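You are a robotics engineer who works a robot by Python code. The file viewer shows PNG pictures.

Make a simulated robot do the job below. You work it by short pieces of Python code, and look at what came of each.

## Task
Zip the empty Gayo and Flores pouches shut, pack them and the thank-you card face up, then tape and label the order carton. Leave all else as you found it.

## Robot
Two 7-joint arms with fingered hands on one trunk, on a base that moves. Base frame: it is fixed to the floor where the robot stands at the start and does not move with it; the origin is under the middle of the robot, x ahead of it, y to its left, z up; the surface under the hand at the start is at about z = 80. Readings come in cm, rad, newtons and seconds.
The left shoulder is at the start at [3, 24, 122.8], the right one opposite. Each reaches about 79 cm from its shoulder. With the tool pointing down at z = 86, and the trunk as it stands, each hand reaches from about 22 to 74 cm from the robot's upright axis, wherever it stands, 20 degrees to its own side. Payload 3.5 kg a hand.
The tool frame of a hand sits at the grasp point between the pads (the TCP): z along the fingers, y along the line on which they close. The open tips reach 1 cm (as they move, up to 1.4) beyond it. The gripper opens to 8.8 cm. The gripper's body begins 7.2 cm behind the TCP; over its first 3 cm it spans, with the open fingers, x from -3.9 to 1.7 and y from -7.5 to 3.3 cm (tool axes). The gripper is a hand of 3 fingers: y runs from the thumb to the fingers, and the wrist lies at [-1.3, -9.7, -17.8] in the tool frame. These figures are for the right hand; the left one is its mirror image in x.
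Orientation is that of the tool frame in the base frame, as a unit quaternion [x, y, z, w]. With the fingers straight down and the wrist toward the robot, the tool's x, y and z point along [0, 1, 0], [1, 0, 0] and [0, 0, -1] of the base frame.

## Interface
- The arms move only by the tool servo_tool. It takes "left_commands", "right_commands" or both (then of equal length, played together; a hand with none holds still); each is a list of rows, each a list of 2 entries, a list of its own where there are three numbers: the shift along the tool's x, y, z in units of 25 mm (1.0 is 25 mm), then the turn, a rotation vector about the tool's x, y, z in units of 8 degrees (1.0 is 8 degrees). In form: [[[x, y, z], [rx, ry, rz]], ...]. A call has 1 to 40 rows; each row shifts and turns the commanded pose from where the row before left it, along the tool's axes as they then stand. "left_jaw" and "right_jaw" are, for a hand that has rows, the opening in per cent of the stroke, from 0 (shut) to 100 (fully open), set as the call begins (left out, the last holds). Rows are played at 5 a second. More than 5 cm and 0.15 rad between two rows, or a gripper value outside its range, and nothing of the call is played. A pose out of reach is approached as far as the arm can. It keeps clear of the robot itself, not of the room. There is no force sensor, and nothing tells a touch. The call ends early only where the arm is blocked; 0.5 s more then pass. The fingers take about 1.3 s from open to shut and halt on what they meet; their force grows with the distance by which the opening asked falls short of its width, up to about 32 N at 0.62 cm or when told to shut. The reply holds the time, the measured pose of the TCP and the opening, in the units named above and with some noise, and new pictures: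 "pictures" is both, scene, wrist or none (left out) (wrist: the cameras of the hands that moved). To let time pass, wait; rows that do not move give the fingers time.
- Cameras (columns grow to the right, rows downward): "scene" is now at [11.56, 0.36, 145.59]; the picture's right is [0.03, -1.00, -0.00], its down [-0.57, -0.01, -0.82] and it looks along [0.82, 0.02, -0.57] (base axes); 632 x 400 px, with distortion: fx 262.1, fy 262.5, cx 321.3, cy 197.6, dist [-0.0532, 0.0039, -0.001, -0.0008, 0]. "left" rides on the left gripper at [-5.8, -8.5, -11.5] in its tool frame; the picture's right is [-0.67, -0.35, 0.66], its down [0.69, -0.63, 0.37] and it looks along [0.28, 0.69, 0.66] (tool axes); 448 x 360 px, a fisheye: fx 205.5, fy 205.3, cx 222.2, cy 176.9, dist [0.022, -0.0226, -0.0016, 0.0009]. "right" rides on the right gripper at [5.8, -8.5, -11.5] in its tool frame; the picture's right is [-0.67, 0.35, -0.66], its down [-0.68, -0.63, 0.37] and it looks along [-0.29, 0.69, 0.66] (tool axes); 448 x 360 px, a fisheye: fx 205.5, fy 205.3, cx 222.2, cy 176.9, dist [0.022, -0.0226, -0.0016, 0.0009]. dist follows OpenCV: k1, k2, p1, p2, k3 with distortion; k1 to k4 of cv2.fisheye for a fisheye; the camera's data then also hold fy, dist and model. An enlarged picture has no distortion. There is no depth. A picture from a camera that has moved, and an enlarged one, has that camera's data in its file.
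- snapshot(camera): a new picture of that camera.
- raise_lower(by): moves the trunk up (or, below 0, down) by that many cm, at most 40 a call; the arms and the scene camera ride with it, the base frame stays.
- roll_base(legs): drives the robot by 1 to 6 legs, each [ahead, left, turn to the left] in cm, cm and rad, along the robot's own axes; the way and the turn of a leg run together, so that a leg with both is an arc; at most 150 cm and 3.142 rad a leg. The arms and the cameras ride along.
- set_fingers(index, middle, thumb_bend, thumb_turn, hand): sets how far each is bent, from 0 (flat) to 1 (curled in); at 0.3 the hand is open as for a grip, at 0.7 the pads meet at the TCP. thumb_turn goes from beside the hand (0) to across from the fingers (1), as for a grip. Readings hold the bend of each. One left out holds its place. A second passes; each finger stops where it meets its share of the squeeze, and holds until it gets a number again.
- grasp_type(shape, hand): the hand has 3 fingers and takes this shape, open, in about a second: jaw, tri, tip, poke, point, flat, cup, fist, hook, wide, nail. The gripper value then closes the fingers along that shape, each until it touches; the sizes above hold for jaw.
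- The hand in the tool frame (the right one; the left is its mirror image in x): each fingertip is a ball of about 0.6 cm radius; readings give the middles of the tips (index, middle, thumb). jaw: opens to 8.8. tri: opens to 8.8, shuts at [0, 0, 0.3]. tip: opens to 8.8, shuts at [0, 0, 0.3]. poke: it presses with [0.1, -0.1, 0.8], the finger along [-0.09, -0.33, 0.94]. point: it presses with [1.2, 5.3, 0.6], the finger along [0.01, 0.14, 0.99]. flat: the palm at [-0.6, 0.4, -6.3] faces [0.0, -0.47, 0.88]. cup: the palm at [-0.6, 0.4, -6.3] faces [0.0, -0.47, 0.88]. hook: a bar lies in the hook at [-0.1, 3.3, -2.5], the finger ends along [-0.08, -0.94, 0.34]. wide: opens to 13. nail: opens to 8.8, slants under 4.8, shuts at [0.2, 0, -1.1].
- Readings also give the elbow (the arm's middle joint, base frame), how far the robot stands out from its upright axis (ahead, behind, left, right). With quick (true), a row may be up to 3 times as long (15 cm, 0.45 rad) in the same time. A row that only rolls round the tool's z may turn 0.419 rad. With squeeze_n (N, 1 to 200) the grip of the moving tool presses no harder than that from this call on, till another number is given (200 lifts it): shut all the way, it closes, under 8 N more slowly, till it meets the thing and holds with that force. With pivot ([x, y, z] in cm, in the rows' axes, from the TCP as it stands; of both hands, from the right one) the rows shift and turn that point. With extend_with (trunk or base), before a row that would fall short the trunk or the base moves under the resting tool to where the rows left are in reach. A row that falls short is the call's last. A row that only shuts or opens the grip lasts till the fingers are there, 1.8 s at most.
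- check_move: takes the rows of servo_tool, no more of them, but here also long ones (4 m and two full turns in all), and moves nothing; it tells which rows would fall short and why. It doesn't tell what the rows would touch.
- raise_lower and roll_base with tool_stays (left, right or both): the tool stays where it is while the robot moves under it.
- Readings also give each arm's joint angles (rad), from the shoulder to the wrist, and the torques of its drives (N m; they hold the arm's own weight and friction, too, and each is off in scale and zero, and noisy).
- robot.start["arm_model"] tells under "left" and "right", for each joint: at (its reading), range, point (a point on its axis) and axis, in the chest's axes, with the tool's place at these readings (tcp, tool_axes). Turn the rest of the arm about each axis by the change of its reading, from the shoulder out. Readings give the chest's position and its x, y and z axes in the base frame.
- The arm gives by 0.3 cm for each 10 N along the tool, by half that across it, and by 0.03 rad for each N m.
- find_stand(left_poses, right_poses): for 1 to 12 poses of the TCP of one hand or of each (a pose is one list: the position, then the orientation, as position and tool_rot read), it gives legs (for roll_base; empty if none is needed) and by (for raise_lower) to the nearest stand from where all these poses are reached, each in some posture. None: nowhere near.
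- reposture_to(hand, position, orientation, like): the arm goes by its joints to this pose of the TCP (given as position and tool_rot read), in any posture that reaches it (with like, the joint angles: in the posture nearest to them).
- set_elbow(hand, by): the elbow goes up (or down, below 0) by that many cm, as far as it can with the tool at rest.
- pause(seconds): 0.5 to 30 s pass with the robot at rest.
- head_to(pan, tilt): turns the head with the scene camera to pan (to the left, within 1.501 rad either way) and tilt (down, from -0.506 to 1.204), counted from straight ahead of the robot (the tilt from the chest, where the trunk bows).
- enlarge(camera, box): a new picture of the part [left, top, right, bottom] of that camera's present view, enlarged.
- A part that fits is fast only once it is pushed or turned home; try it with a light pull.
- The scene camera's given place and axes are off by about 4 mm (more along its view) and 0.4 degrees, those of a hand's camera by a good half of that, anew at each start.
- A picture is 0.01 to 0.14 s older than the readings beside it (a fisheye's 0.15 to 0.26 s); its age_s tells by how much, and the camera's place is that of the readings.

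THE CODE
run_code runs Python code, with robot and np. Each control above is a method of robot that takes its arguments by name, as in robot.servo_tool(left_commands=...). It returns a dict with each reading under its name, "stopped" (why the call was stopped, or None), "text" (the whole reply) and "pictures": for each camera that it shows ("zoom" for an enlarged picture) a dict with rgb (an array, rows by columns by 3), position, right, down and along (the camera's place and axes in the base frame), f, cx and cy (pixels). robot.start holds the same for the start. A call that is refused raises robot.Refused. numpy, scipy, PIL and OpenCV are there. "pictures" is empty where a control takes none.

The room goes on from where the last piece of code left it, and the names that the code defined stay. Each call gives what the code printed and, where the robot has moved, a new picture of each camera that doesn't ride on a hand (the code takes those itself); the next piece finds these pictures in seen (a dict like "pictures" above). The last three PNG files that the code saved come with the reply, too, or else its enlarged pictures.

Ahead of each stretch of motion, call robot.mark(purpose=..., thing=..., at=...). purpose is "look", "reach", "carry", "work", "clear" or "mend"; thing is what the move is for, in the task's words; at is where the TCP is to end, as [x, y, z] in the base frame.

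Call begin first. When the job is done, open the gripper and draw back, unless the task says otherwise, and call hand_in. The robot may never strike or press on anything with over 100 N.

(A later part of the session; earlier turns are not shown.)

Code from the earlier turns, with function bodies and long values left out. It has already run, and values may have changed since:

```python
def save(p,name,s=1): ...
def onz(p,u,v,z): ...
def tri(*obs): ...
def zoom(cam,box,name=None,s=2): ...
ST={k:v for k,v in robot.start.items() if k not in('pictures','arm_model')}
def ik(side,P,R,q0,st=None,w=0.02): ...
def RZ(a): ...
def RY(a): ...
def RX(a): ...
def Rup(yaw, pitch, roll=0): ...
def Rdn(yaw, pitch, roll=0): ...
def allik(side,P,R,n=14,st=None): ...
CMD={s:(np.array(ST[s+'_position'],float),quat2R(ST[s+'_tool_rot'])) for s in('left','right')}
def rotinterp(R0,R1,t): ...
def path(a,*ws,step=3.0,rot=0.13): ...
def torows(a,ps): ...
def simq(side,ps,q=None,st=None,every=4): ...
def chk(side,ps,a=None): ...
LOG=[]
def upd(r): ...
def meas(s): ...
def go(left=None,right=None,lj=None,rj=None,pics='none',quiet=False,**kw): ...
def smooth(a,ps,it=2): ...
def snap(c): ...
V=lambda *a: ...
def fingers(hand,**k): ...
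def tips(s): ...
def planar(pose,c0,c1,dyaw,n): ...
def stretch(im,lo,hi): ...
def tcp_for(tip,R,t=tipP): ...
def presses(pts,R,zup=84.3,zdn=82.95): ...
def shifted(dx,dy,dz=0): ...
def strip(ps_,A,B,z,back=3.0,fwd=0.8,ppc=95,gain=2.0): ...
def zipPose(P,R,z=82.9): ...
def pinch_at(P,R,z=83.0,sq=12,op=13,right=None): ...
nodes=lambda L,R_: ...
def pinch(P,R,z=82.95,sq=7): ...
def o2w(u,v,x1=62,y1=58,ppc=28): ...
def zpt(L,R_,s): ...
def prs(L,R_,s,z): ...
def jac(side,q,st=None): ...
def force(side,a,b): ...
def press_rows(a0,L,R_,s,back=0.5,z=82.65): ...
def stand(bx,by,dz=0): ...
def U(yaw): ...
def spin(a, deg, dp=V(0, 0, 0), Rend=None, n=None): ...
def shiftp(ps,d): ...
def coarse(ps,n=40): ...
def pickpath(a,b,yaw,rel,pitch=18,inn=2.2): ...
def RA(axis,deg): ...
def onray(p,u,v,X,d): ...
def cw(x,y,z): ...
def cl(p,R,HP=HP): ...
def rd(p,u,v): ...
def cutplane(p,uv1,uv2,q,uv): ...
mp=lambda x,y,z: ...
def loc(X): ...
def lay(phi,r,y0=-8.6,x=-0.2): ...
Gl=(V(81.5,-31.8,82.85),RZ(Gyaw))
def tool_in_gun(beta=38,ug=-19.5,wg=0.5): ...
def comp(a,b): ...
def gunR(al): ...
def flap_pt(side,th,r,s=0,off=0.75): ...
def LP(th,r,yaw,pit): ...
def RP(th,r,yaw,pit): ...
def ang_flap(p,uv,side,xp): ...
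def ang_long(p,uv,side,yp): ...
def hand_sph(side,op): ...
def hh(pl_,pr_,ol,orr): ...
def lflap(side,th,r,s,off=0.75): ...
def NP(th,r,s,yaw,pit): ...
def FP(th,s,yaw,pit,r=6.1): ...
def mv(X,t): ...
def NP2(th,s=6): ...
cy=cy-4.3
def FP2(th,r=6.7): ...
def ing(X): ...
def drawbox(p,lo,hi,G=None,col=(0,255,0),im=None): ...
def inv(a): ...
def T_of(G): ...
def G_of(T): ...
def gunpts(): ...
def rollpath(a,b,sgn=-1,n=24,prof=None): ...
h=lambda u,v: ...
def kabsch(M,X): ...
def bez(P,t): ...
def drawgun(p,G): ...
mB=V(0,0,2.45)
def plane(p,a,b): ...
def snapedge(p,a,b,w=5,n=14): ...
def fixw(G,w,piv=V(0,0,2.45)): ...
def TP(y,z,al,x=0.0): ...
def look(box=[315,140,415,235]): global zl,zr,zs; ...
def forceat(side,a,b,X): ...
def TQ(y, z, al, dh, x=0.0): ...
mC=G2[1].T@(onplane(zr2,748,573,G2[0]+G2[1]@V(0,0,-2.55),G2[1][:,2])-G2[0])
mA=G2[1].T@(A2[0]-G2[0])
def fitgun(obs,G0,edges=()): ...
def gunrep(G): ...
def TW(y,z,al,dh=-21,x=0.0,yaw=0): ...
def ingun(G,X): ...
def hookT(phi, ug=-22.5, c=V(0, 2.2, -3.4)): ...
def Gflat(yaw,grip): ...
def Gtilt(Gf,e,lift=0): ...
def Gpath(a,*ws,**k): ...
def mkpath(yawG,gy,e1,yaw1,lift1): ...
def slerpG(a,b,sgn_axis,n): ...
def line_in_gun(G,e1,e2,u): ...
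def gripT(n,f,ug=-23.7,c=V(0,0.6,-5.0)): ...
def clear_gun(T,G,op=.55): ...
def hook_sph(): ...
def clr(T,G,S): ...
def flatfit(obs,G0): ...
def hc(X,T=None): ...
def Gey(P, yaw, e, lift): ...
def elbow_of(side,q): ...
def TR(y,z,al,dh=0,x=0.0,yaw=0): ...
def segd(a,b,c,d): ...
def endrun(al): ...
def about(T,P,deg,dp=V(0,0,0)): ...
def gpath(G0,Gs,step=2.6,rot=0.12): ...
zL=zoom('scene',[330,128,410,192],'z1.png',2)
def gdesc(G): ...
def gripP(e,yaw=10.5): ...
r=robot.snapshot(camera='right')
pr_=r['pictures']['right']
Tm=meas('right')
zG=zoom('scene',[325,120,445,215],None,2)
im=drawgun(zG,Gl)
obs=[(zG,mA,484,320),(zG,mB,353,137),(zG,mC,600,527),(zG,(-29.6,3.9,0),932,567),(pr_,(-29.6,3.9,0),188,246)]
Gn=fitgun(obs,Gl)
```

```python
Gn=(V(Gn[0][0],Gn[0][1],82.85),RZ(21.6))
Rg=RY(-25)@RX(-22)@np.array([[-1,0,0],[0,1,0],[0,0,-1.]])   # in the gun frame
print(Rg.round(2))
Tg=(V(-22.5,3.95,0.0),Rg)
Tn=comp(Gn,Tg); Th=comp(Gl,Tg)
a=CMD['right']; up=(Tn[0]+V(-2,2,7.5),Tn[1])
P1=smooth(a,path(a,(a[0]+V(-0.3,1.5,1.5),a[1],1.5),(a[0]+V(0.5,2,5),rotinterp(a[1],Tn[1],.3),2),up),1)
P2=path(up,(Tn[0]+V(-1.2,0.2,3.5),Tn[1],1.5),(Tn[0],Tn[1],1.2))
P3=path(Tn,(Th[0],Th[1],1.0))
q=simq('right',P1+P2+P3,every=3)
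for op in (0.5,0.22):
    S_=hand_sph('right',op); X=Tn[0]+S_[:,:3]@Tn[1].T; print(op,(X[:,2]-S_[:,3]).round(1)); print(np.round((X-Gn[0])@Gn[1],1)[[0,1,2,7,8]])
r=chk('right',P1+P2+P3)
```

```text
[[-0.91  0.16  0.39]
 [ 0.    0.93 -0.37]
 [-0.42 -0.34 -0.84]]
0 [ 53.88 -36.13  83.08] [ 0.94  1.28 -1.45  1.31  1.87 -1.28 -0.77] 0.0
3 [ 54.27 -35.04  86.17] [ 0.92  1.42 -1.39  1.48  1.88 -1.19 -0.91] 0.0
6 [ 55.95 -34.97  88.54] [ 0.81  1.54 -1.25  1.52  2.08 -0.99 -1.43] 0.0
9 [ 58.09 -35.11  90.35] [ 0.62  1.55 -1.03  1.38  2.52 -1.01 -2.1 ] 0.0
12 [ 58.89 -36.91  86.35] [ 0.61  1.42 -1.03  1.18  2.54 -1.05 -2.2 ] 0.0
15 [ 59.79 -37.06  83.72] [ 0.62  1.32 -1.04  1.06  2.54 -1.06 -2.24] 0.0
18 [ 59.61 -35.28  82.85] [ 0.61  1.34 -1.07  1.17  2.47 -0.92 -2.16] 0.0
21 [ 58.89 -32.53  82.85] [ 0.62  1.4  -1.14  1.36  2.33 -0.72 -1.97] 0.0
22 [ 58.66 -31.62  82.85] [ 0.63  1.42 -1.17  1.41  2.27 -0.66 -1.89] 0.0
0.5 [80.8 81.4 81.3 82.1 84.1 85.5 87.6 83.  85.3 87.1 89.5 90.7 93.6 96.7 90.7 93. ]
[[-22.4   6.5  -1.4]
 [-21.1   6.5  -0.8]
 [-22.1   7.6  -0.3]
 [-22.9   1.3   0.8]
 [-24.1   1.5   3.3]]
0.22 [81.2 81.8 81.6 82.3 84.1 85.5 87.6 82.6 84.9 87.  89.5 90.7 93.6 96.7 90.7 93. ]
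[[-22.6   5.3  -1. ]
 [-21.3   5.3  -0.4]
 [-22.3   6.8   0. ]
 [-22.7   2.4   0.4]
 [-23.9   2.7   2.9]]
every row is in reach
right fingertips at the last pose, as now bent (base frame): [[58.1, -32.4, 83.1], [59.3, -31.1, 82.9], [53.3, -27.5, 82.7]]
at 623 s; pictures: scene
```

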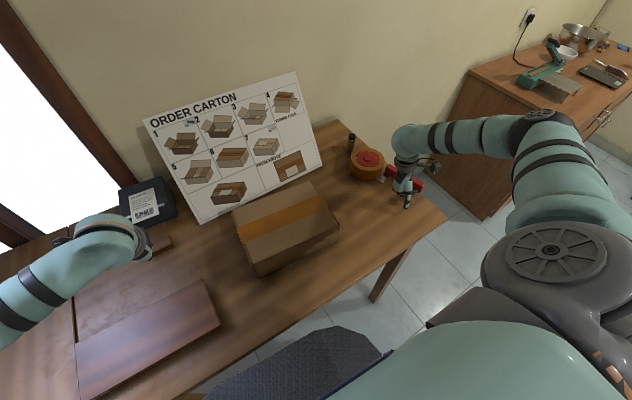

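```python
Tg=(V(-22.8,3.95,0.15),Rg); Tn=comp(Gn,Tg); Th=comp(Gl,Tg)
robot.mark(purpose='mend',thing='tape gun',at=[float(x) for x in Tn[0]])
r=go(right=P1)
r=robot.grasp_type(shape='jaw',hand='right'); upd(r); print(r['stopped'],ST['right_fingertips'],ST['right_width'])
P2=path(CMD['right'],(Tn[0]+V(-1.2,0.2,4.5),Tn[1],1.0))
r=go(right=P2,rj=52)
pr_=snap('right'); im=drawbox(pr_,(-29.6,2.9,-1.55),(-17,5,1.55),Gn); save(im,'r.png',2); print(tips('right'))
```

```text
t 625.8 stopped: None
  right [ 57.74 -35.22  90.7 ] err [-0.35 -0.11  0.35] rot [-0.18  0.07 -0.66] w 5.36 q [ 0.62  1.58 -1.04  1.41  2.54 -0.99 -2.1 ]
None [[0.58, 4.76, 0.27], [-0.87, 4.69, 0.37], [0.66, -4.42, 0.23]] 8.18
t 628.1 stopped: None
  right [ 58.23 -37.05  87.8 ] err [-0.38 -0.03  0.3 ] rot [-0.21 -0.05 -0.52] w 4.58 q [ 0.64  1.5  -1.09  1.26  2.59 -1.01 -2.2 ]
[[ 57.48 -34.73  86.42]
 [ 58.66 -34.22  86.99]
 [ 58.92 -39.86  88.55]]
at 628 s; pictures: scene, r.png
```

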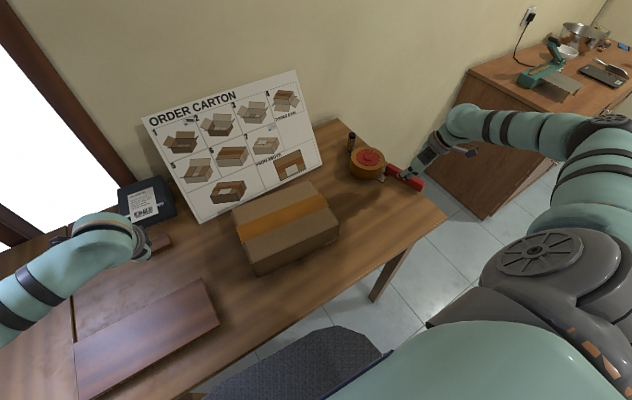

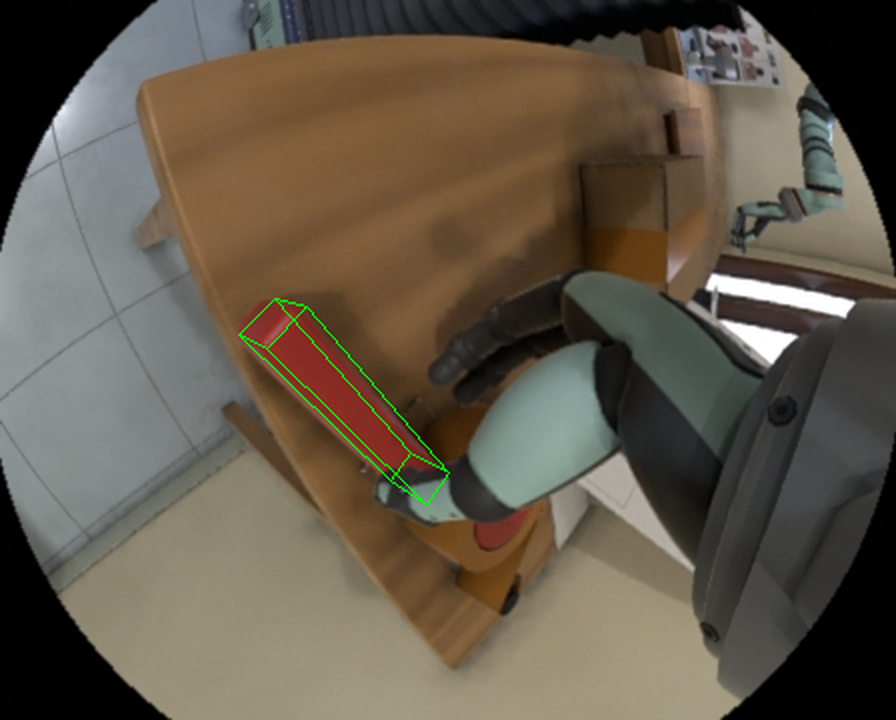

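```python
off=V(0.3,0,-0.25)
r=go(right=path(CMD['right'],(Tn[0]+off,Tn[1],1.2)))
r=go(right=[CMD['right']],rj=0,squeeze_n=10)
print(ST['right_width'],tips('right'))
P3=path(CMD['right'],(Th[0]+off+V(0,0.2,0),Th[1],0.9))
r=go(right=P3)
zG=zoom('scene',[325,120,445,215],None,2)
im=drawgun(zG,Gl); im=drawbox(zG,(-29.6,2.9,-1.55),(-17,5,1.55),Gl,im=im); save(im,'z.png')
```

```text
t 631.6 stopped: None
  right [ 59.69 -37.23  83.07] err [-0.42 -0.01  0.32] rot [-0.05 -0.02 -0.62] w 4.61 q [ 0.6   1.31 -1.02  1.04  2.53 -1.06 -2.25]
t 633.9 stopped: None
  right [ 59.83 -37.27  83.04] err [-0.28 -0.05  0.29] rot [ 0.14  0.03 -0.46] w 2.11 q [ 0.61  1.31 -1.02  1.03  2.54 -1.07 -2.25]
2.11 [[ 59.26 -36.12  82.  ]
 [ 60.5  -35.55  82.64]
 [ 60.26 -38.87  83.38]]
t 635.7 stopped: None
  right [ 58.37 -31.55  82.97] err [-0.29 -0.08  0.22] rot [-0.13 -0.39 -0.35] w 2.11 q [ 0.59  1.43 -1.13  1.44  2.24 -0.66 -1.87]
at 636 s; pictures: scene, z.png
```

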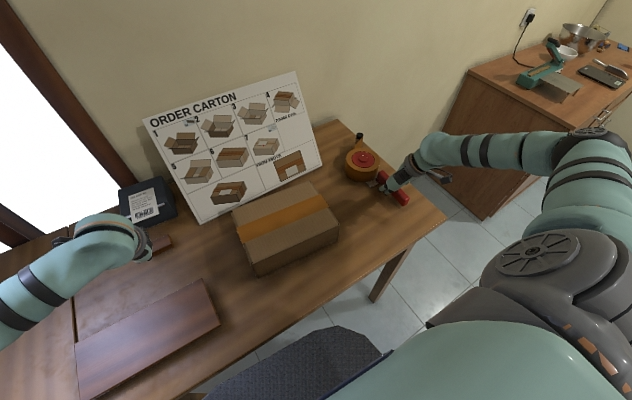

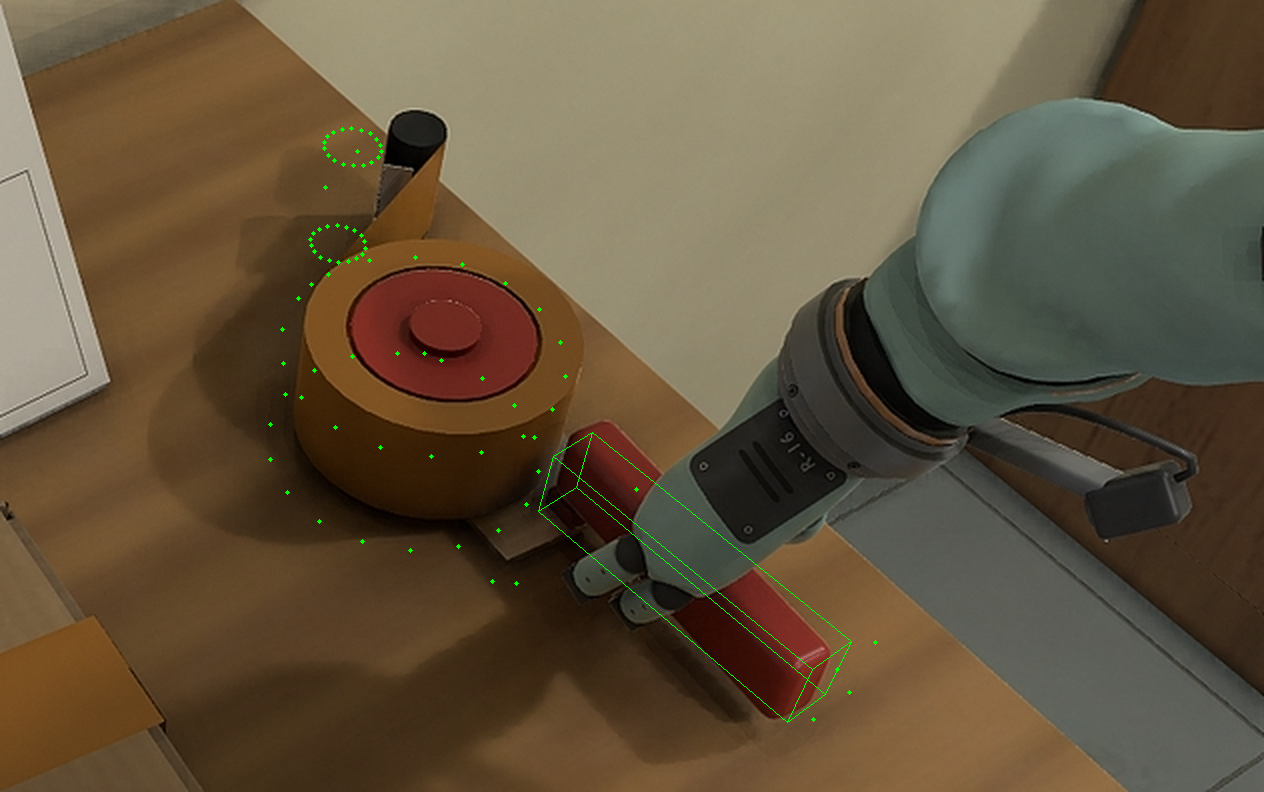

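```python
obs=[(zG,mA,445,324),(zG,mB,418,130),(zG,mC,507,559),(zG,(-29.6,3.9,0),803,683)]
Gn=fitgun(obs,Gl); gdesc(Gn); gdesc(Gl)
for nm,P in dict(roller=V(0,0,0),hub=V(-10.4,6,0),com=V(-12,4,0),mid=V(-15,4,0),grip=V(-23,4,0),end=V(-29.6,4,0)).items():
    print(nm,(Gn[0]+Gn[1]@P-Gl[0]-Gl[1]@P).round(1))
print(onz(zG,418,130,85.3),onz(zG,445,324,85.45),Gl[0]+Gl[1]@mA)
```

```text
res [0.1  0.06 0.14 0.09] []
roller [ 20.68 -37.57  83.29] alpha -15.0 w yaw -166.0 pitch 88.0 TCP in gun [-22.35   3.35  -1.06] tool z in gun [ 0.48 -0.31 -0.82]
origin [ 80.8 -34.6  83.3] yaw 0.7 e 2.0 roll -0.5 tip [ 81.7 -34.6  80.4] CoM [ 68.7 -30.8  83.7] grip [ 55.3 -31.   84.1]
origin [ 81.5 -31.8  82.8] yaw 9.5 e -0.0 roll 0.0 tip [ 82.5 -31.6  80. ] CoM [ 69.  -29.8  82.8] grip [ 55.7 -32.1  82.8]
roller [-0.7 -2.8  0.4]
hub [ 0.1 -1.1  0.7]
com [-0.3 -0.9  0.8]
mid [-0.3 -0.5  0.9]
grip [-0.4  0.8  1.2]
end [-0.5  1.8  1.4]
[ 81.37 -35.02  85.3 ] [ 70.85 -29.26  85.45] [ 70.22 -27.6   85.44]
at 636 s; pictures: none, as the robot has not moved
```

```python
zl=zoom('left',[230,170,360,285],'z1.png',2)
zs=zoom('scene',[110,170,190,235],'z2.png',2)
```

```text
at 638 s; pictures: z1.png, z2.png
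```

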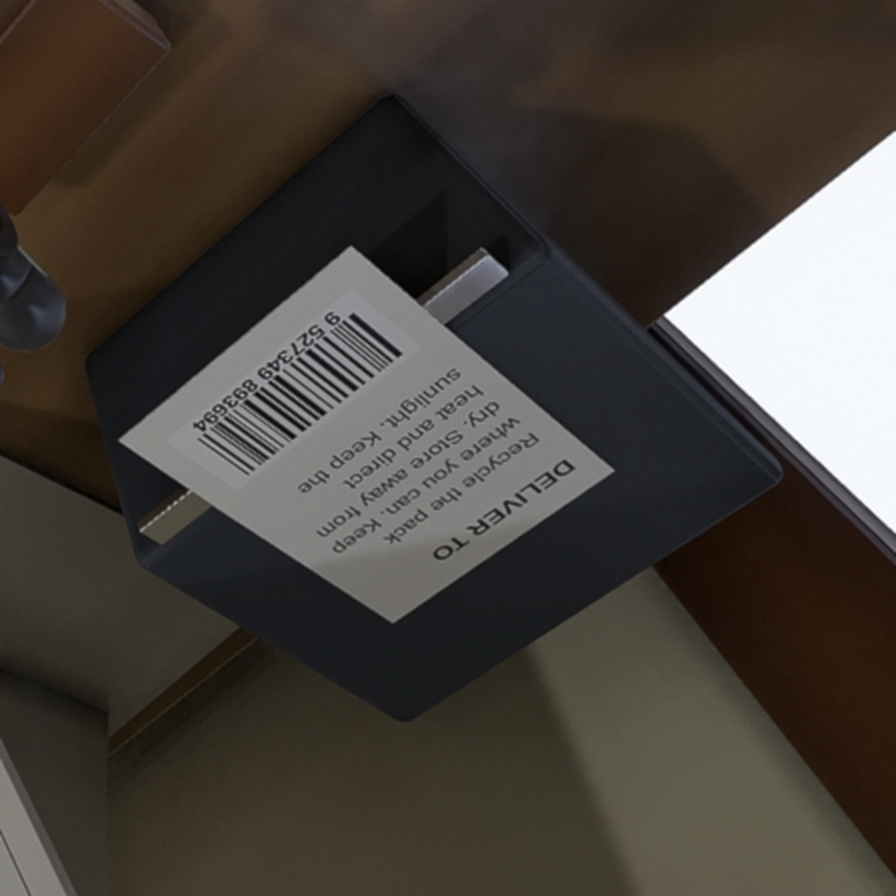

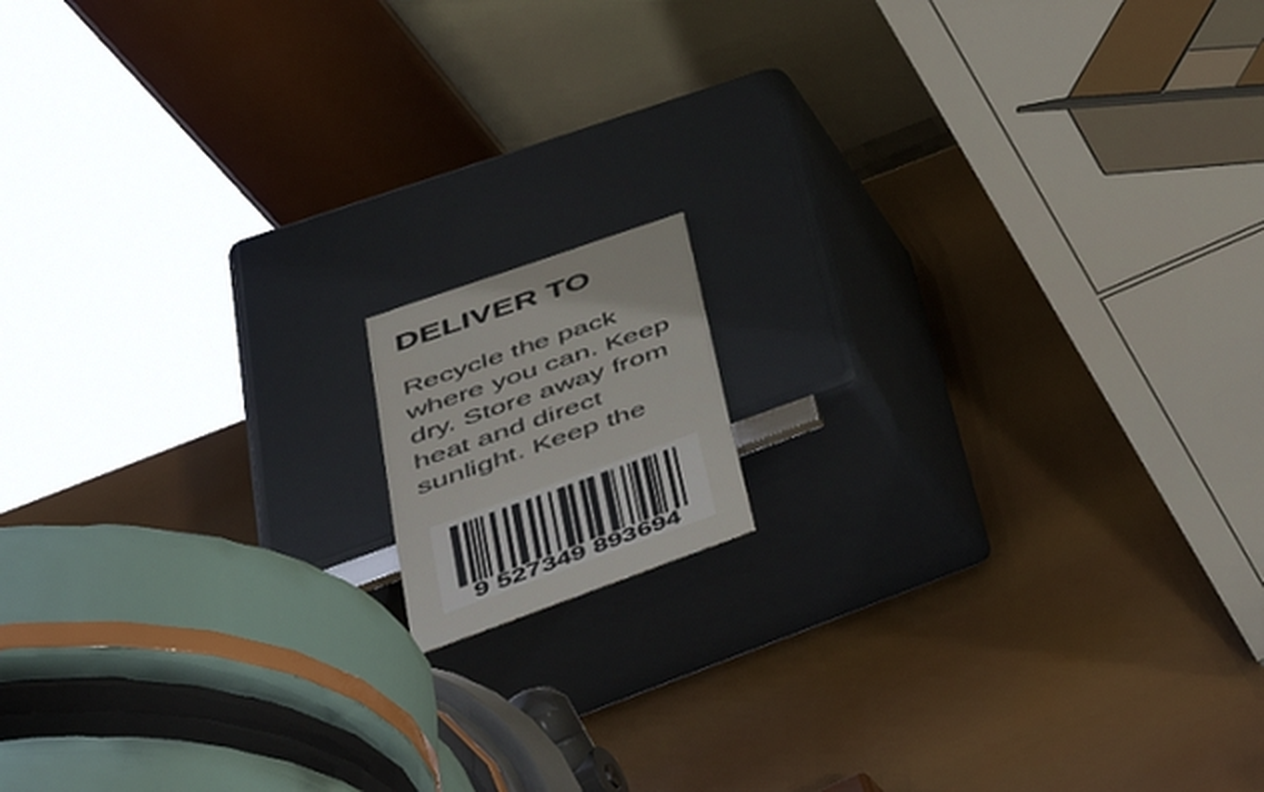

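```python
cl=[(352,246),(118,441),(394,623),(616,470)]; cs=[(411,501),(678,581),(800,306),(547,239)]
LC=[]
for (u,v),(a_,b_) in zip(cl,cs):
    X,e=tri((zl,u,v),(zL,a_,b_)); print(X,e); LC.append(X)
LC=np.array(LC); print(np.linalg.norm(LC-np.roll(LC,1,0),axis=1))
for z_ in (87,87.5,88):
    X=np.array([onz(zl,u,v,z_) for u,v in cl]); print(z_,X.round(2).tolist(),np.linalg.norm(X-np.roll(X,1,0),axis=1).round(2))
print('printer foot L',onz(zl,394,94,80),onz(zl,86,358,80))
print('bar',tri((zl,483,248),(zL,379,419)),tri((zl,139,529),(zL,777,533)))
print('block',tri((zl,170,47),(zL,358,746)))
for yw,pt in [(-90,25),(-75,25),(-65,25),(-55,25)]:
    s=allik('left',cw(-4.2,4.3,92),Rup(yw,pt,0)); print(yw,pt,len(s))
    for q in s[:3]+s[-2:]: print('    ',q)
```

```text
[75.29 37.16 88.24] 0.18
[75.7  30.68 87.92] 0.2
[85.81 30.84 87.83] 0.3
[85.6  37.39 87.88] 0.29
[10.32  6.51 10.11  6.55]
87 [[76.15, 37.0, 87.0], [76.25, 30.25, 87.0], [86.55, 30.42, 87.0], [86.43, 37.17, 87.0]] [10.28  6.75 10.3   6.75]
87.5 [[75.71, 37.08, 87.5], [75.8, 30.53, 87.5], [85.8, 30.69, 87.5], [85.68, 37.25, 87.5]] [ 9.98  6.55 10.    6.56]
88 [[75.26, 37.16, 88.0], [75.36, 30.81, 88.0], [85.05, 30.96, 88.0], [84.94, 37.32, 88.0]] [9.68 6.35 9.7  6.36]
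printer foot L [79.27 39.66 80.  ] [79.29 28.06 80.  ]
bar (array([77.48, 38.84, 88.21]), np.float64(0.25)) (array([78.19, 29.06, 87.8 ]), np.float64(0.23))
block (array([72.18, 36.93, 82.91]), np.float64(0.09))
-90 25 12
     [ 0.44 -0.4  -0.17  1.62  1.04 -2.35  2.92]
     [ 0.44 -0.4  -0.17  1.62  1.04 -2.35  2.92]
     [ 0.44 -0.4  -0.17  1.62  1.04 -2.35  2.92]
     [ 0.95  0.39 -1.03  1.65 -2.45  1.46 -0.74]
     [ 1.07  0.45 -1.18  1.66 -2.3   1.3  -0.62]
-75 25 6
     [ 0.34 -0.4  -0.28  1.72  2.45  2.2  -1.62]
     [ 0.48 -0.09 -0.51  1.73  2.86  2.07 -1.19]
     [ 0.76  0.26 -0.87  1.74 -2.86  1.68 -0.61]
     [ 1.01  0.43 -1.17  1.75 -2.55  1.36 -0.27]
     [ 2.1   0.13 -2.42  1.74  2.33  0.13  3.  ]
-65 25 7
     [ 0.29 -0.4  -0.36  1.76  2.42  2.12 -1.38]
     [ 0.38 -0.21 -0.49  1.77  2.64  2.08 -1.14]
     [ 0.49 -0.04 -0.61  1.77  2.86  2.   -0.9 ]
     [ 0.99  0.4  -1.17  1.8  -2.71  1.43 -0.05]
     [ 2.    0.23 -2.26  1.79 -2.58  0.29  1.59]
-55 25 7
     [ 0.25 -0.4  -0.43  1.78  2.38  2.05 -1.15]
     [ 0.33 -0.25 -0.52  1.79  2.53  2.05 -0.97]
     [ 0.53  0.02 -0.73  1.8   2.86  1.94 -0.57]
     [ 0.99  0.36 -1.19  1.82 -2.86  1.51  0.15]
     [ 2.    0.2  -2.22  1.81 -2.55  0.45  1.66]
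at 638 s; pictures: none, as the robot has not moved
```

```python
Lab0=(V(80.65,33.95,87.7),RZ(1.0))   # label frame: x to its far (DELIVER TO) end, z up
def Lab_at(slope,lift=0.0,yf=-5.0,xc=-4.15):
    R=RZ(cy-90)@RY(slope); far=cw(xc,yf,88.55+lift); return far-R@V(5,0,0),R
for pyaw in (0,15,25,35):
    TL=(V(-4.3,0,0),Rup(pyaw,0,0))
    Tp=comp(Lab0,(TL[0],Rup(pyaw,8,0)))
    Te=comp(Lab_at(24),TL)
    mid=(V(66,24,97),rotinterp(Tp[1],Te[1],.5))
    ps=path(CMD['left'],Tp,(Tp[0]+V(-3,0,6),Tp[1]),mid,(Te[0]+V(0,0,4),Te[1]),Te)
    print('pinch yaw',pyaw,len(ps)); q=simq('left',ps,every=100)
    r=robot.check_move(left_commands=torows(CMD['left'],ps)); print(r['text'][:400])
```

```text
pinch yaw 0 22
0 [71.12 33.96 90.57] [ 0.89  0.75 -1.09  1.71  0.9  -1.43 -1.53] 0.0
21 [55.81  6.37 92.33] [ 1.17  0.47 -1.3   1.66  1.57 -1.16 -3.  ] 0.49
every row is in reach
left fingertips at the last pose, as now bent (base frame): [[56.2, 6.1, 92.9], [55.0, 6.2, 93.1], [55.7, 7.5, 91.2]]
pinch yaw 15 22
0 [71.12 33.96 90.57] [ 0.9   0.71 -1.08  1.69  0.91 -1.52 -1.42] 0.0
21 [55.81  6.37 92.33] [ 1.14  0.46 -1.33  1.79  1.23 -1.2  -2.56] 0.0
every row is in reach
left fingertips at the last pose, as now bent (base frame): [[56.2, 6.2, 92.9], [55.0, 6.1, 93.0], [55.5, 7.5, 91.2]]
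pinch yaw 25 23
0 [70.46 33.97 90.92] [ 0.9   0.71 -1.08  1.71  0.95 -1.57 -1.38] 0.0
22 [55.81  6.37 92.33] [ 1.1   0.41 -1.34  1.84  1.05 -1.34 -2.27] 0.0
every row is in reach
left fingertips at the last pose, as now bent (base frame): [[56.2, 6.2, 92.9], [55.0, 5.9, 92.9], [55.5, 7.4, 91.2]]
pinch yaw 35 25
0 [69.81 33.98 91.28] [ 0.9   0.73 -1.07  1.74  0.99 -1.6  -1.38] 0.0
24 [55.81  6.37 92.33] [ 1.08  0.36 -1.37  1.86  0.92 -1.5  -2.  ] 0.0
every row is in reach
left fingertips at the last pose, as now bent (base frame): [[56.1, 6.3, 92.9], [55.1, 5.8, 92.8], [55.4, 7.3, 91.1]]
at 643 s; pictures: scene
```

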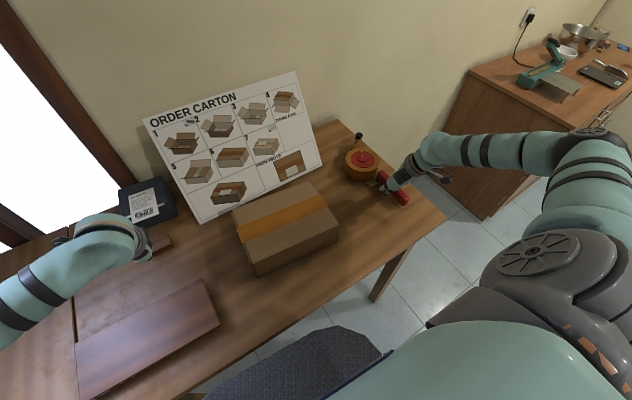

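```python
robot.mark(purpose='clear',thing='tape gun',at=[53.0,-14.0,96.0])
r=go(right=[CMD['right']],rj=48,squeeze_n=200)
a=CMD['right']
Rw=Rdn(25,68); Pw=V(53,-14,96)
P1=path(a,(a[0]+V(-1.2,0,4.5),a[1],1.5))
r=go(right=P1)
a=CMD['right']
P2=smooth(a,path(a,(a[0]+V(-2,3,4.5),rotinterp(a[1],Rw,.25)),(Pw,Rw)),2)
Rp=Rup(16,12,0); Pp=V(76.3,33.9,87.7)
pre=(Pp-U(10)*3.2+V(0,0,0.2),Rp)
a=CMD['left']
PL=smooth(a,path(a,(V(71,33.5,89.0),rotinterp(a[1],Rp,.7),0.7),(pre[0],Rp,0.6)),1)
print(len(P2),len(PL)); simq('right',P2,every=4)
S_=hand_sph('left',0.18); X=Pp+S_[:,:3]@Rp.T; print(np.c_[X,X[:,2]-S_[:,3]].round(1)[:8])
r=chk('right',P2)
```

```text
t 644.2 stopped: None
  right [ 58.38 -31.57  82.96] err [-0.28 -0.1   0.21] rot [-0.18 -0.25 -0.15] w 4.18 q [ 0.59  1.43 -1.13  1.44  2.24 -0.66 -1.87]
t 645.4 stopped: None
  right [ 57.21 -31.56  87.43] err [-0.25 -0.09  0.18] rot [-0.2  -0.38 -0.12] w 4.17 q [ 0.6   1.56 -1.1   1.58  2.25 -0.68 -1.8 ]
11 11
0 [ 56.79 -30.47  88.75] [ 0.59  1.6  -1.09  1.63  2.31 -0.65 -1.74] 0.0
4 [ 54.85 -24.85  92.81] [ 0.51  1.74 -1.05  1.89  2.54 -0.35 -1.59] 0.0
8 [ 53.62 -17.62  94.94] [ 0.28  1.76 -0.86  2.16  2.67  0.1  -1.48] 0.0
10 [ 53. -14.  96.] [ 0.23  1.72 -0.82  2.29  2.66  0.38 -1.42] 0.0
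[[76.2 34.4 86.3 85.6]
 [76.5 33.  86.3 85.6]
 [74.9 33.3 85.5 84.2]
 [73.3 32.8 84.7 83.2]
 [71.6 32.2 85.7 84.1]
 [70.  31.8 86.9 84.9]
 [68.5 31.3 90.  87.3]
 [76.8 34.  89.  88.4]]
every row is in reach
right fingertips at the last pose, as now bent (base frame): [[55.0, -12.4, 96.8], [55.6, -13.7, 96.8], [50.6, -15.0, 94.7]]
at 646 s; pictures: scene
```

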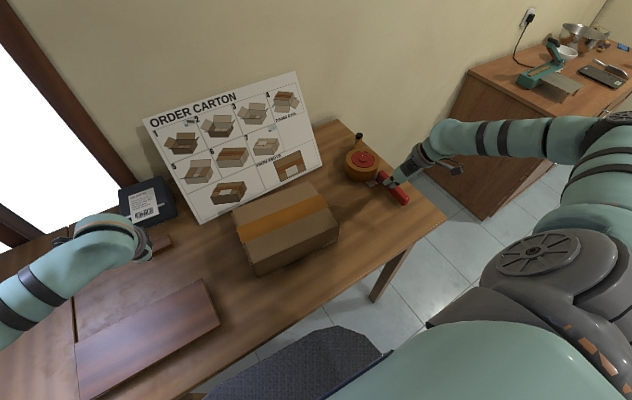

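```python
Te=comp(Lab_at(24),(V(-4.3,0,0),Rup(16,0,0)))
for yw,pt,ro in [(25,68,0),(25,85,0),(60,70,0),(60,85,0),(90,75,0),(90,90,-15),(90,90,15)]:
    Rw=Rdn(yw,pt)@RY(ro); a=CMD['right']
    ps=path(a,(a[0]+V(-2,3,4.5),rotinterp(a[1],Rw,.25)),(Pw,Rw),(cw(-4,-4,88.9),Rw),(cw(-4,5,88.9),Rw))
    q=np.array(ST['right_joint angles']); Q=[]
    for p,R in ps: q,e=ik('right',p,R,q,w=0.3); Q.append(q)
    Q=np.array(Q); print(yw,pt,ro,'z',Rw[:,2].round(2),'end',q,'q5',Q[:,4].max().round(2),'q6',Q[:,5].min().round(2),Q[:,5].max().round(2),'hh',hh(Te,(cw(-4,-3,88.9),Rw),0.1,0))
```

```text
25 68 0 z [ 0.34  0.16 -0.93] end [ 0.65  0.9  -1.22  2.17  2.68  1.14 -2.14] q5 2.79 q6 -0.65 1.14 hh (3.5, (7, 3))
25 85 0 z [ 0.08  0.04 -1.  ] end [ 0.7   0.82 -1.07  2.12  0.73 -1.36  1.38] q5 2.26 q6 -1.36 -0.36 hh (3.5, (7, 4))
60 70 0 z [ 0.17  0.3  -0.94] end [ 1.26  1.06 -1.84  1.98  2.47  0.28 -1.29] q5 2.86 q6 -0.76 0.28 hh (2.3, (7, 3))
60 85 0 z [ 0.04  0.08 -1.  ] end [ 0.92  0.98 -1.25  1.98  1.14 -0.74  0.44] q5 2.36 q6 -0.74 -0.47 hh (1.9, (7, 4))
90 75 0 z [ 0.    0.26 -0.97] end [ 0.98  0.97 -1.32  1.71  2.29 -0.7  -1.  ] q5 2.86 q6 -1.2 -0.7 hh (1.5, (7, 3))
90 90 -15 z [ 0.26  0.   -0.97] end [ 0.98  0.97 -1.29  1.95  1.4  -0.75 -0.28] q5 2.36 q6 -0.78 -0.65 hh (0.7, (7, 4))
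90 90 15 z [-0.26  0.   -0.97] end [ 1.14  0.83 -1.38  1.53  2.32 -1.08 -0.57] q5 2.7 q6 -1.44 -0.82 hh (1.0, (7, 4))
at 646 s; pictures: none, as the robot has not moved
```

```python
Rw=Rdn(8,86); Pw=V(54,-11,96); a=CMD['right']
P2=smooth(a,path(a,(a[0]+V(-2,3,4.5),rotinterp(a[1],Rw,.25)),(Pw,Rw)),2)
simq('right',P2,every=4)
robot.mark(purpose='reach',thing='label',at=[float(x) for x in Pp])
r=go(left=PL,right=P2,lj=19,rj=0)
zl=zoom('left',[150,130,340,290],'z1.png',2)
print(tips('left'))
```

```text
0 [ 56.96 -30.72  88.38] [ 0.62  1.59 -1.12  1.63  2.24 -0.64 -1.68] 0.0
4 [ 55.34 -26.66  92.13] [ 0.7   1.72 -1.21  1.89  1.99 -0.42 -1.06] 0.01
8 [ 54.73 -19.73  93.88] [ 0.6   1.7  -1.04  2.13  1.09 -0.49  0.37] 0.01
12 [ 54.15 -12.75  95.58] [ 0.53  1.55 -0.86  2.33  0.87 -0.97  1.3 ] 0.0
13 [ 54. -11.  96.] [ 0.54  1.5  -0.84  2.37  0.89 -1.12  1.49] 0.0
t 649.8 stopped: None
  left [73.08 33.38 87.83] err [-0.07  0.04 -0.07] rot [-0.41 -0.12 -0.23] w 0.55 q [ 0.89  0.55 -1.11  1.49  0.72 -1.54 -1.22]
  right [ 53.81 -11.08  96.05] err [-0.19 -0.08  0.05] rot [-0.48 -0.34 -0.55] w 0.02 q [ 0.67  1.54 -1.01  2.38  0.83 -1.08  1.57]
[[72.81 33.71 88.27]
 [72.92 32.46 88.48]
 [72.25 32.98 86.89]]
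at 650 s; pictures: scene, z1.png
```

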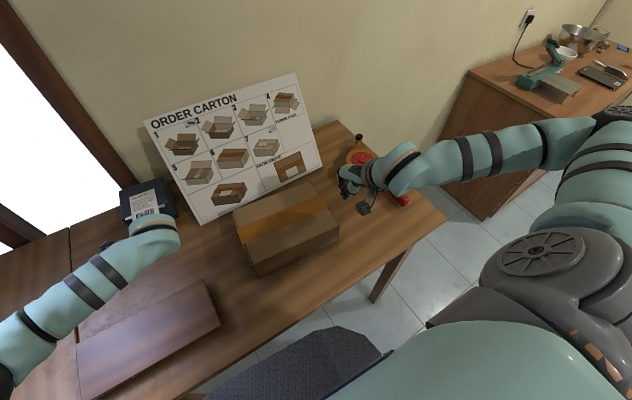

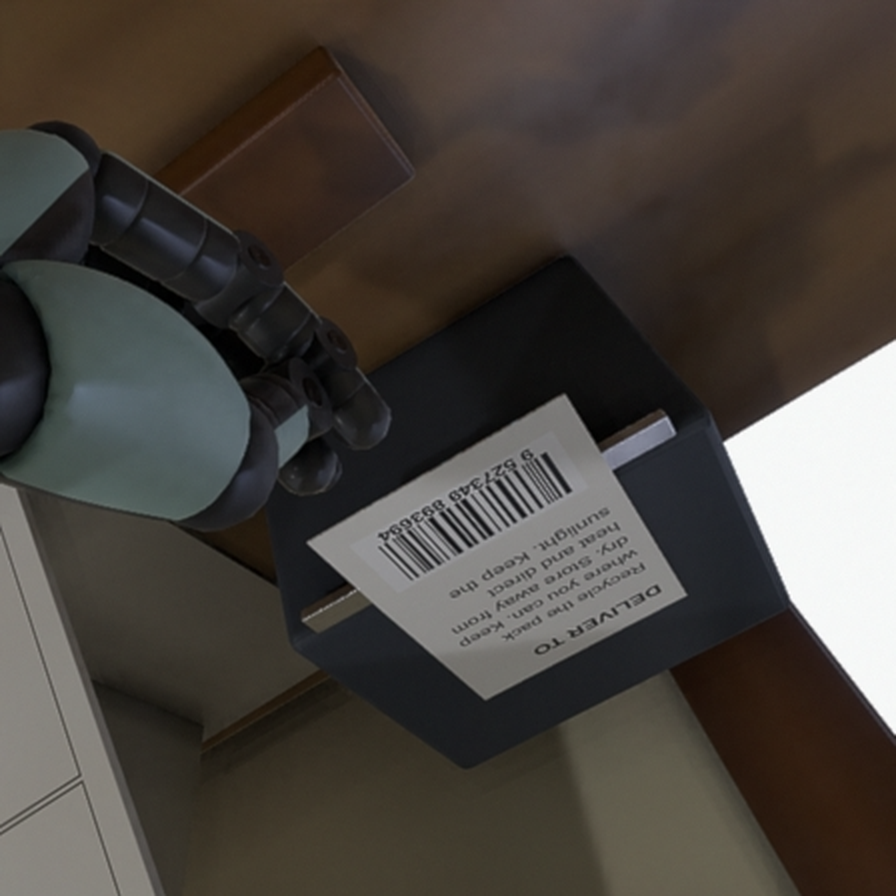

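```python
print(ST['left_bend'],ST['left_fingertips'],ST['left_width'])
for l in LOG[-14:]: print(l['time_s'],l['left_bend'],l['left_fingertips'],l['left_width'])
z=zoom('left',[140,130,260,250],'z1.png',2)
```

```text
[0.75, 0.76, 0.78, 1.0] [[-0.39, -0.4, -0.26], [0.85, -0.55, -0.53], [0.15, 1.11, -0.69]] 0.55
572.4 [0.71, 0.71, 0.7, 1.0] [[-0.59, 0.05, 0.29], [0.92, 0.16, 0.34], [0.14, 0.61, 0.05]] 0.01
574.2 [0.71, 0.71, 0.7, 1.0] [[-0.59, 0.05, 0.29], [0.92, 0.16, 0.34], [0.14, 0.61, 0.05]] 0.01
582.4 [0.71, 0.71, 0.7, 1.0] [[-0.59, 0.05, 0.29], [0.92, 0.16, 0.34], [0.14, 0.61, 0.05]] 0.01
601.2 [0.73, 0.75, 0.71, 1.0] [[-0.46, -0.44, 0.17], [0.87, -0.61, -0.07], [0.19, 0.92, -0.26]] 0.01
610.9 [0.72, 0.75, 0.7, 1.0] [[-0.52, -0.27, 0.09], [0.87, -0.61, -0.07], [0.1, 0.97, -0.25]] 0.01
615.6 [0.74, 0.75, 0.73, 1.0] [[-0.42, -0.55, 0.02], [0.8, -0.83, -0.18], [0.14, 1.45, -0.55]] 0.01
625.8 [0.74, 0.75, 0.73, 1.0] [[-0.39, -0.63, 0.06], [0.72, -0.71, -0.12], [0.14, 1.45, -0.55]] 0.01
628.1 [0.74, 0.75, 0.73, 1.0] [[-0.39, -0.63, 0.06], [0.72, -0.71, -0.12], [0.14, 1.45, -0.55]] 0.01
631.6 [0.74, 0.75, 0.73, 1.0] [[-0.39, -0.63, 0.06], [0.72, -0.71, -0.12], [0.14, 1.45, -0.55]] 0.01
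633.9 [0.74, 0.75, 0.73, 1.0] [[-0.39, -0.63, 0.06], [0.72, -0.71, -0.12], [0.14, 1.45, -0.55]] 0.01
635.7 [0.74, 0.75, 0.73, 1.0] [[-0.39, -0.63, 0.06], [0.72, -0.71, -0.12], [0.14, 1.45, -0.55]] 0.01
644.2 [0.74, 0.75, 0.73, 1.0] [[-0.39, -0.63, 0.06], [0.72, -0.71, -0.12], [0.14, 1.45, -0.55]] 0.01
645.4 [0.74, 0.75, 0.73, 1.0] [[-0.39, -0.63, 0.06], [0.72, -0.71, -0.12], [0.14, 1.45, -0.55]] 0.01
649.8 [0.75, 0.76, 0.78, 1.0] [[-0.39, -0.4, -0.26], [0.85, -0.55, -0.53], [0.15, 1.11, -0.69]] 0.55
at 652 s; pictures: z1.png
```

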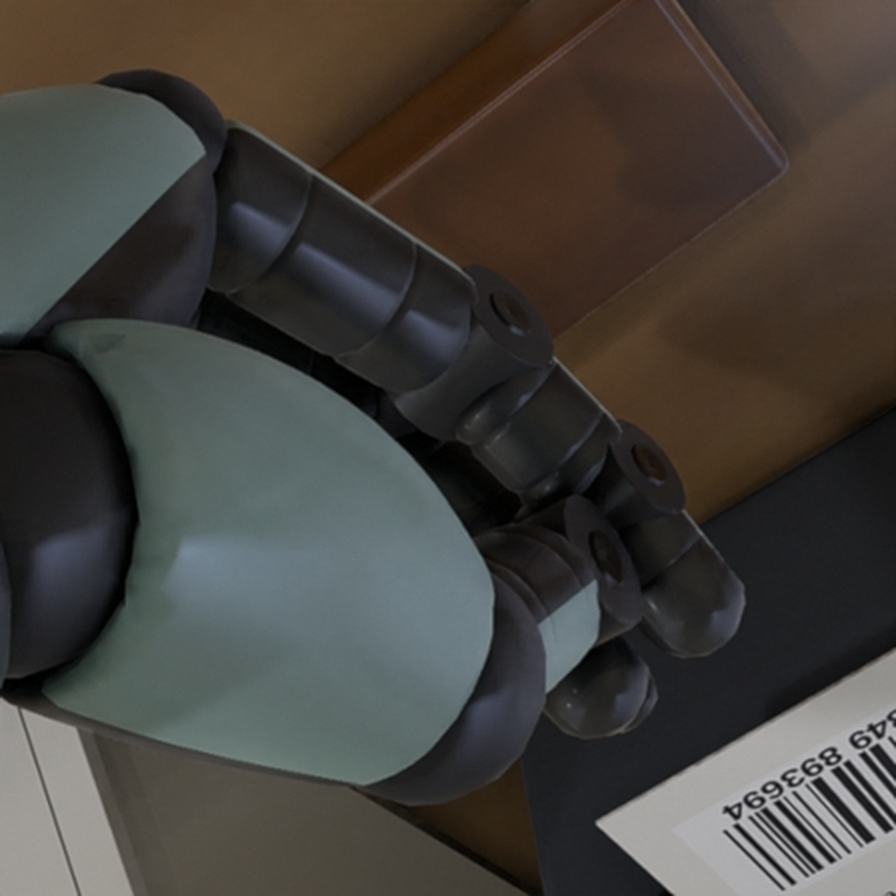

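```python
r=fingers('left',index=0.62,middle=0.62,thumb_bend=0.6)
zl=zoom('left',[150,130,340,290],'z1.png',2)
print(tips('left'),ST['left_width'])
```

```text
t 654.8 None [-0.07  0.04 -0.07] [[-0.52, -0.27, -0.19], [0.85, -0.55, -0.53], [0.13, 0.96, -0.62]] [0.74, 0.76, 0.78, 1.0]
[[72.81 33.85 88.13]
 [72.92 32.46 88.48]
 [72.34 33.03 87.02]] 0.0
at 655 s; pictures: scene, z1.png
```

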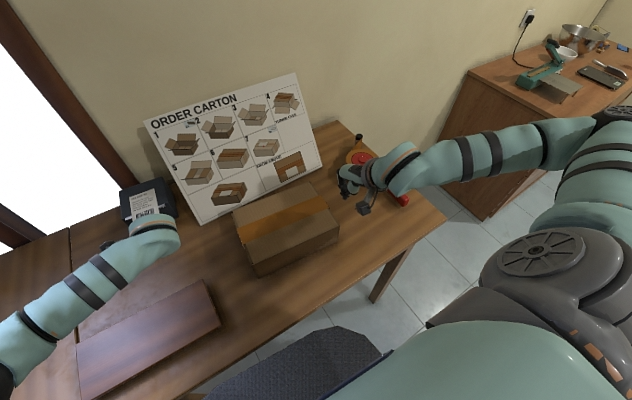

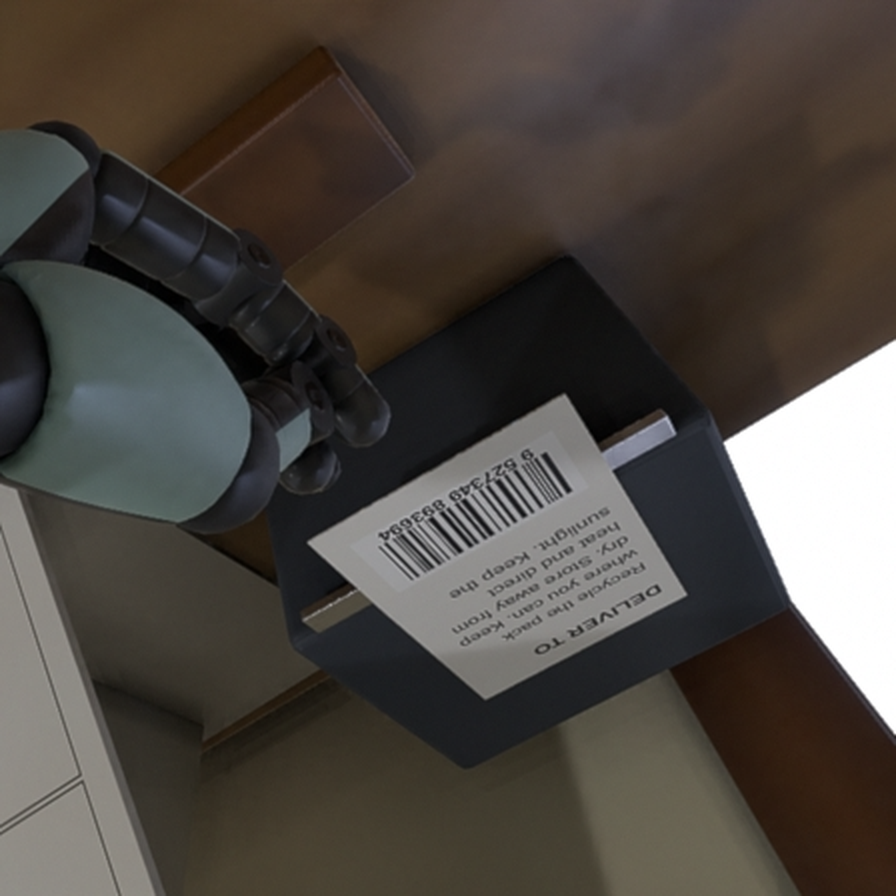

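```python
robot.mark(purpose='mend',thing='label',at=[float(x) for x in CMD['left'][0]])
r=fingers('left',thumb_bend=0.35)
print(r['text'])
zl=zoom('left',[130,110,340,310],'z1.png',2)
print(tips('left'),ST['left_width'])
```

```text
t 656.0 None [-0.07  0.04 -0.07] [[-0.41, -0.39, -0.15], [0.9, -0.4, -0.48], [0.08, 0.56, -0.44]] [0.75, 0.76, 0.78, 1.0]
time_s: 656.0
left_position: [73.08, 33.38, 87.83]
left_tool_rot: [0.621, -0.467, 0.382, -0.5]
left_width: 0.0
left_shape: fingers
left_bend: [0.75, 0.76, 0.78, 1.0]
left_fingertips: [[-0.41, -0.39, -0.15], [0.9, -0.4, -0.48], [0.08, 0.56, -0.44]]
left_joint angles: [0.89, 0.55, -1.114, 1.487, 0.721, -1.538, -1.22]
left_joint torques: [10.96, 2.29, 6.71, 2.94, -0.28, -0.16, -0.06]
left_elbow: [41.83, 50.76, 106.53]
right_position: [53.8, -11.09, 96.05]
right_tool_rot: [0.658, 0.752, 0.025, 0.026]
right_width: 0.02
right_shape: jaw
right_bend: [0.73, 0.72, 0.74, 1.0]
right_fingertips: [[0.52, -0.29, 0.07], [-0.84, 0.25, 0.21], [-0.24, 0.27, -0.01]]
right_joint angles: [0.665, 1.538, -1.007, 2.381, 0.826, -1.082, 1.569]
right_joint torques: [7.09, 8.21, 4.28, 1.26, -0.31, 0.02, 0.13]
right_elbow: [27.58, -35.76, 122.91]
trunk travel left (down, up): [-30.4, 15.0]
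robot x, y, heading: [14.8, 16.99, -0.002]
stands out: [59.2, 26.2, 40.7, 59.8]
chest position: [13.62, 17.06, 123.17]
chest axes: [[0.9981, 0.0011, -0.0617], [-0.001, 1.0, 0.0009], [0.0617, -0.0008, 0.9981]]
head pan, tilt: [-0.497, 0.848]
[[72.9  33.76 88.24]
 [72.95 32.41 88.33]
 [72.58 33.15 87.37]] 0.0
at 656 s; pictures: scene, z1.png
```

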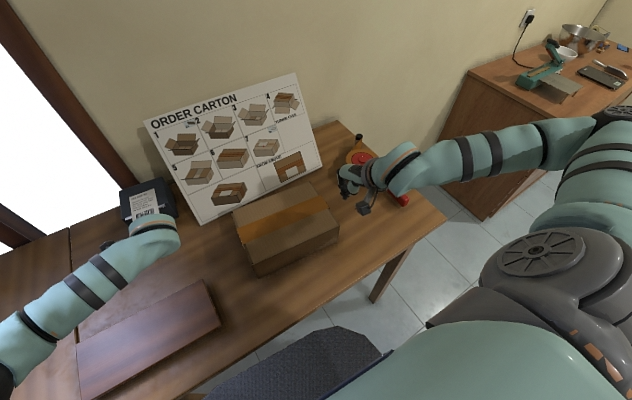

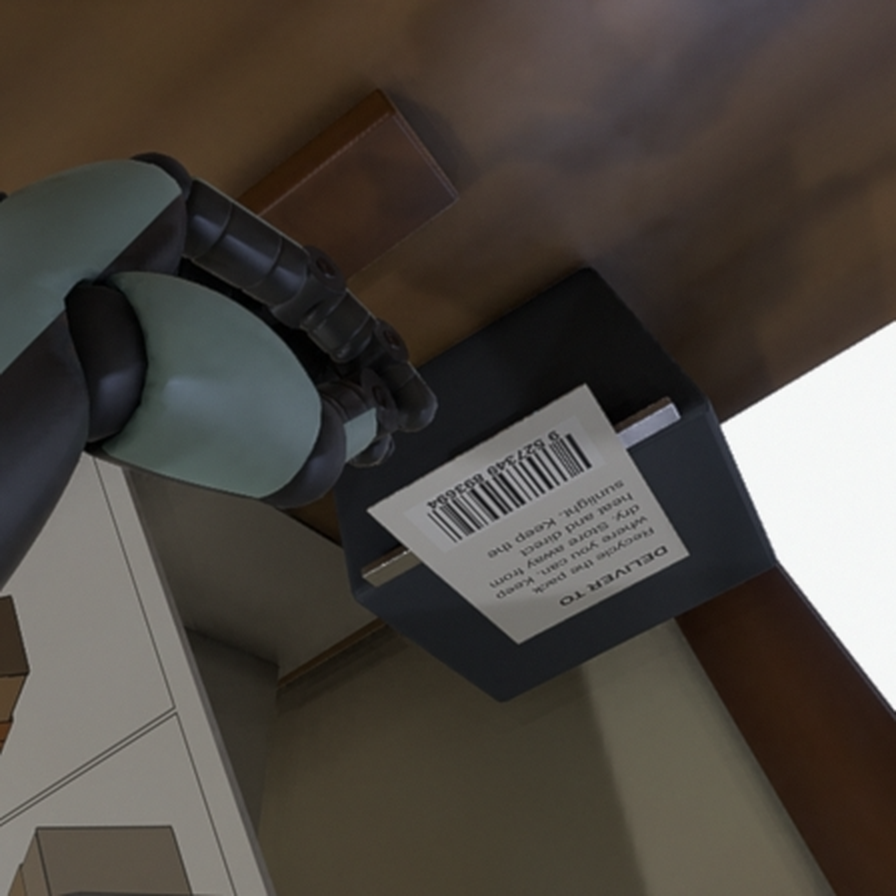

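```python
r=go(right=[CMD['right']]*3,rj=35)
print(ST['left_bend'],ST['left_fingertips'],ST['left_width']); print(ST['right_bend'],ST['right_fingertips'],ST['right_width'])
zl=zoom('left',[130,110,340,310],'z1.png',2)
```

```text
t 657.6 stopped: None
  right [ 53.8  -11.09  96.05] err [-0.2  -0.09  0.05] rot [-0.26 -0.08 -0.47] w 2.98 q [ 0.67  1.54 -1.01  2.38  0.83 -1.08  1.57]
[0.75, 0.75, 0.78, 1.0] [[-0.41, -0.39, -0.15], [0.9, -0.4, -0.48], [0.08, 0.56, -0.44]] 0.0
[0.56, 0.56, 0.57, 1.0] [[0.56, 2.11, 0.34], [-0.92, 2.18, 0.26], [0.04, -2.23, 0.29]] 2.98
at 658 s; pictures: scene, z1.png
```

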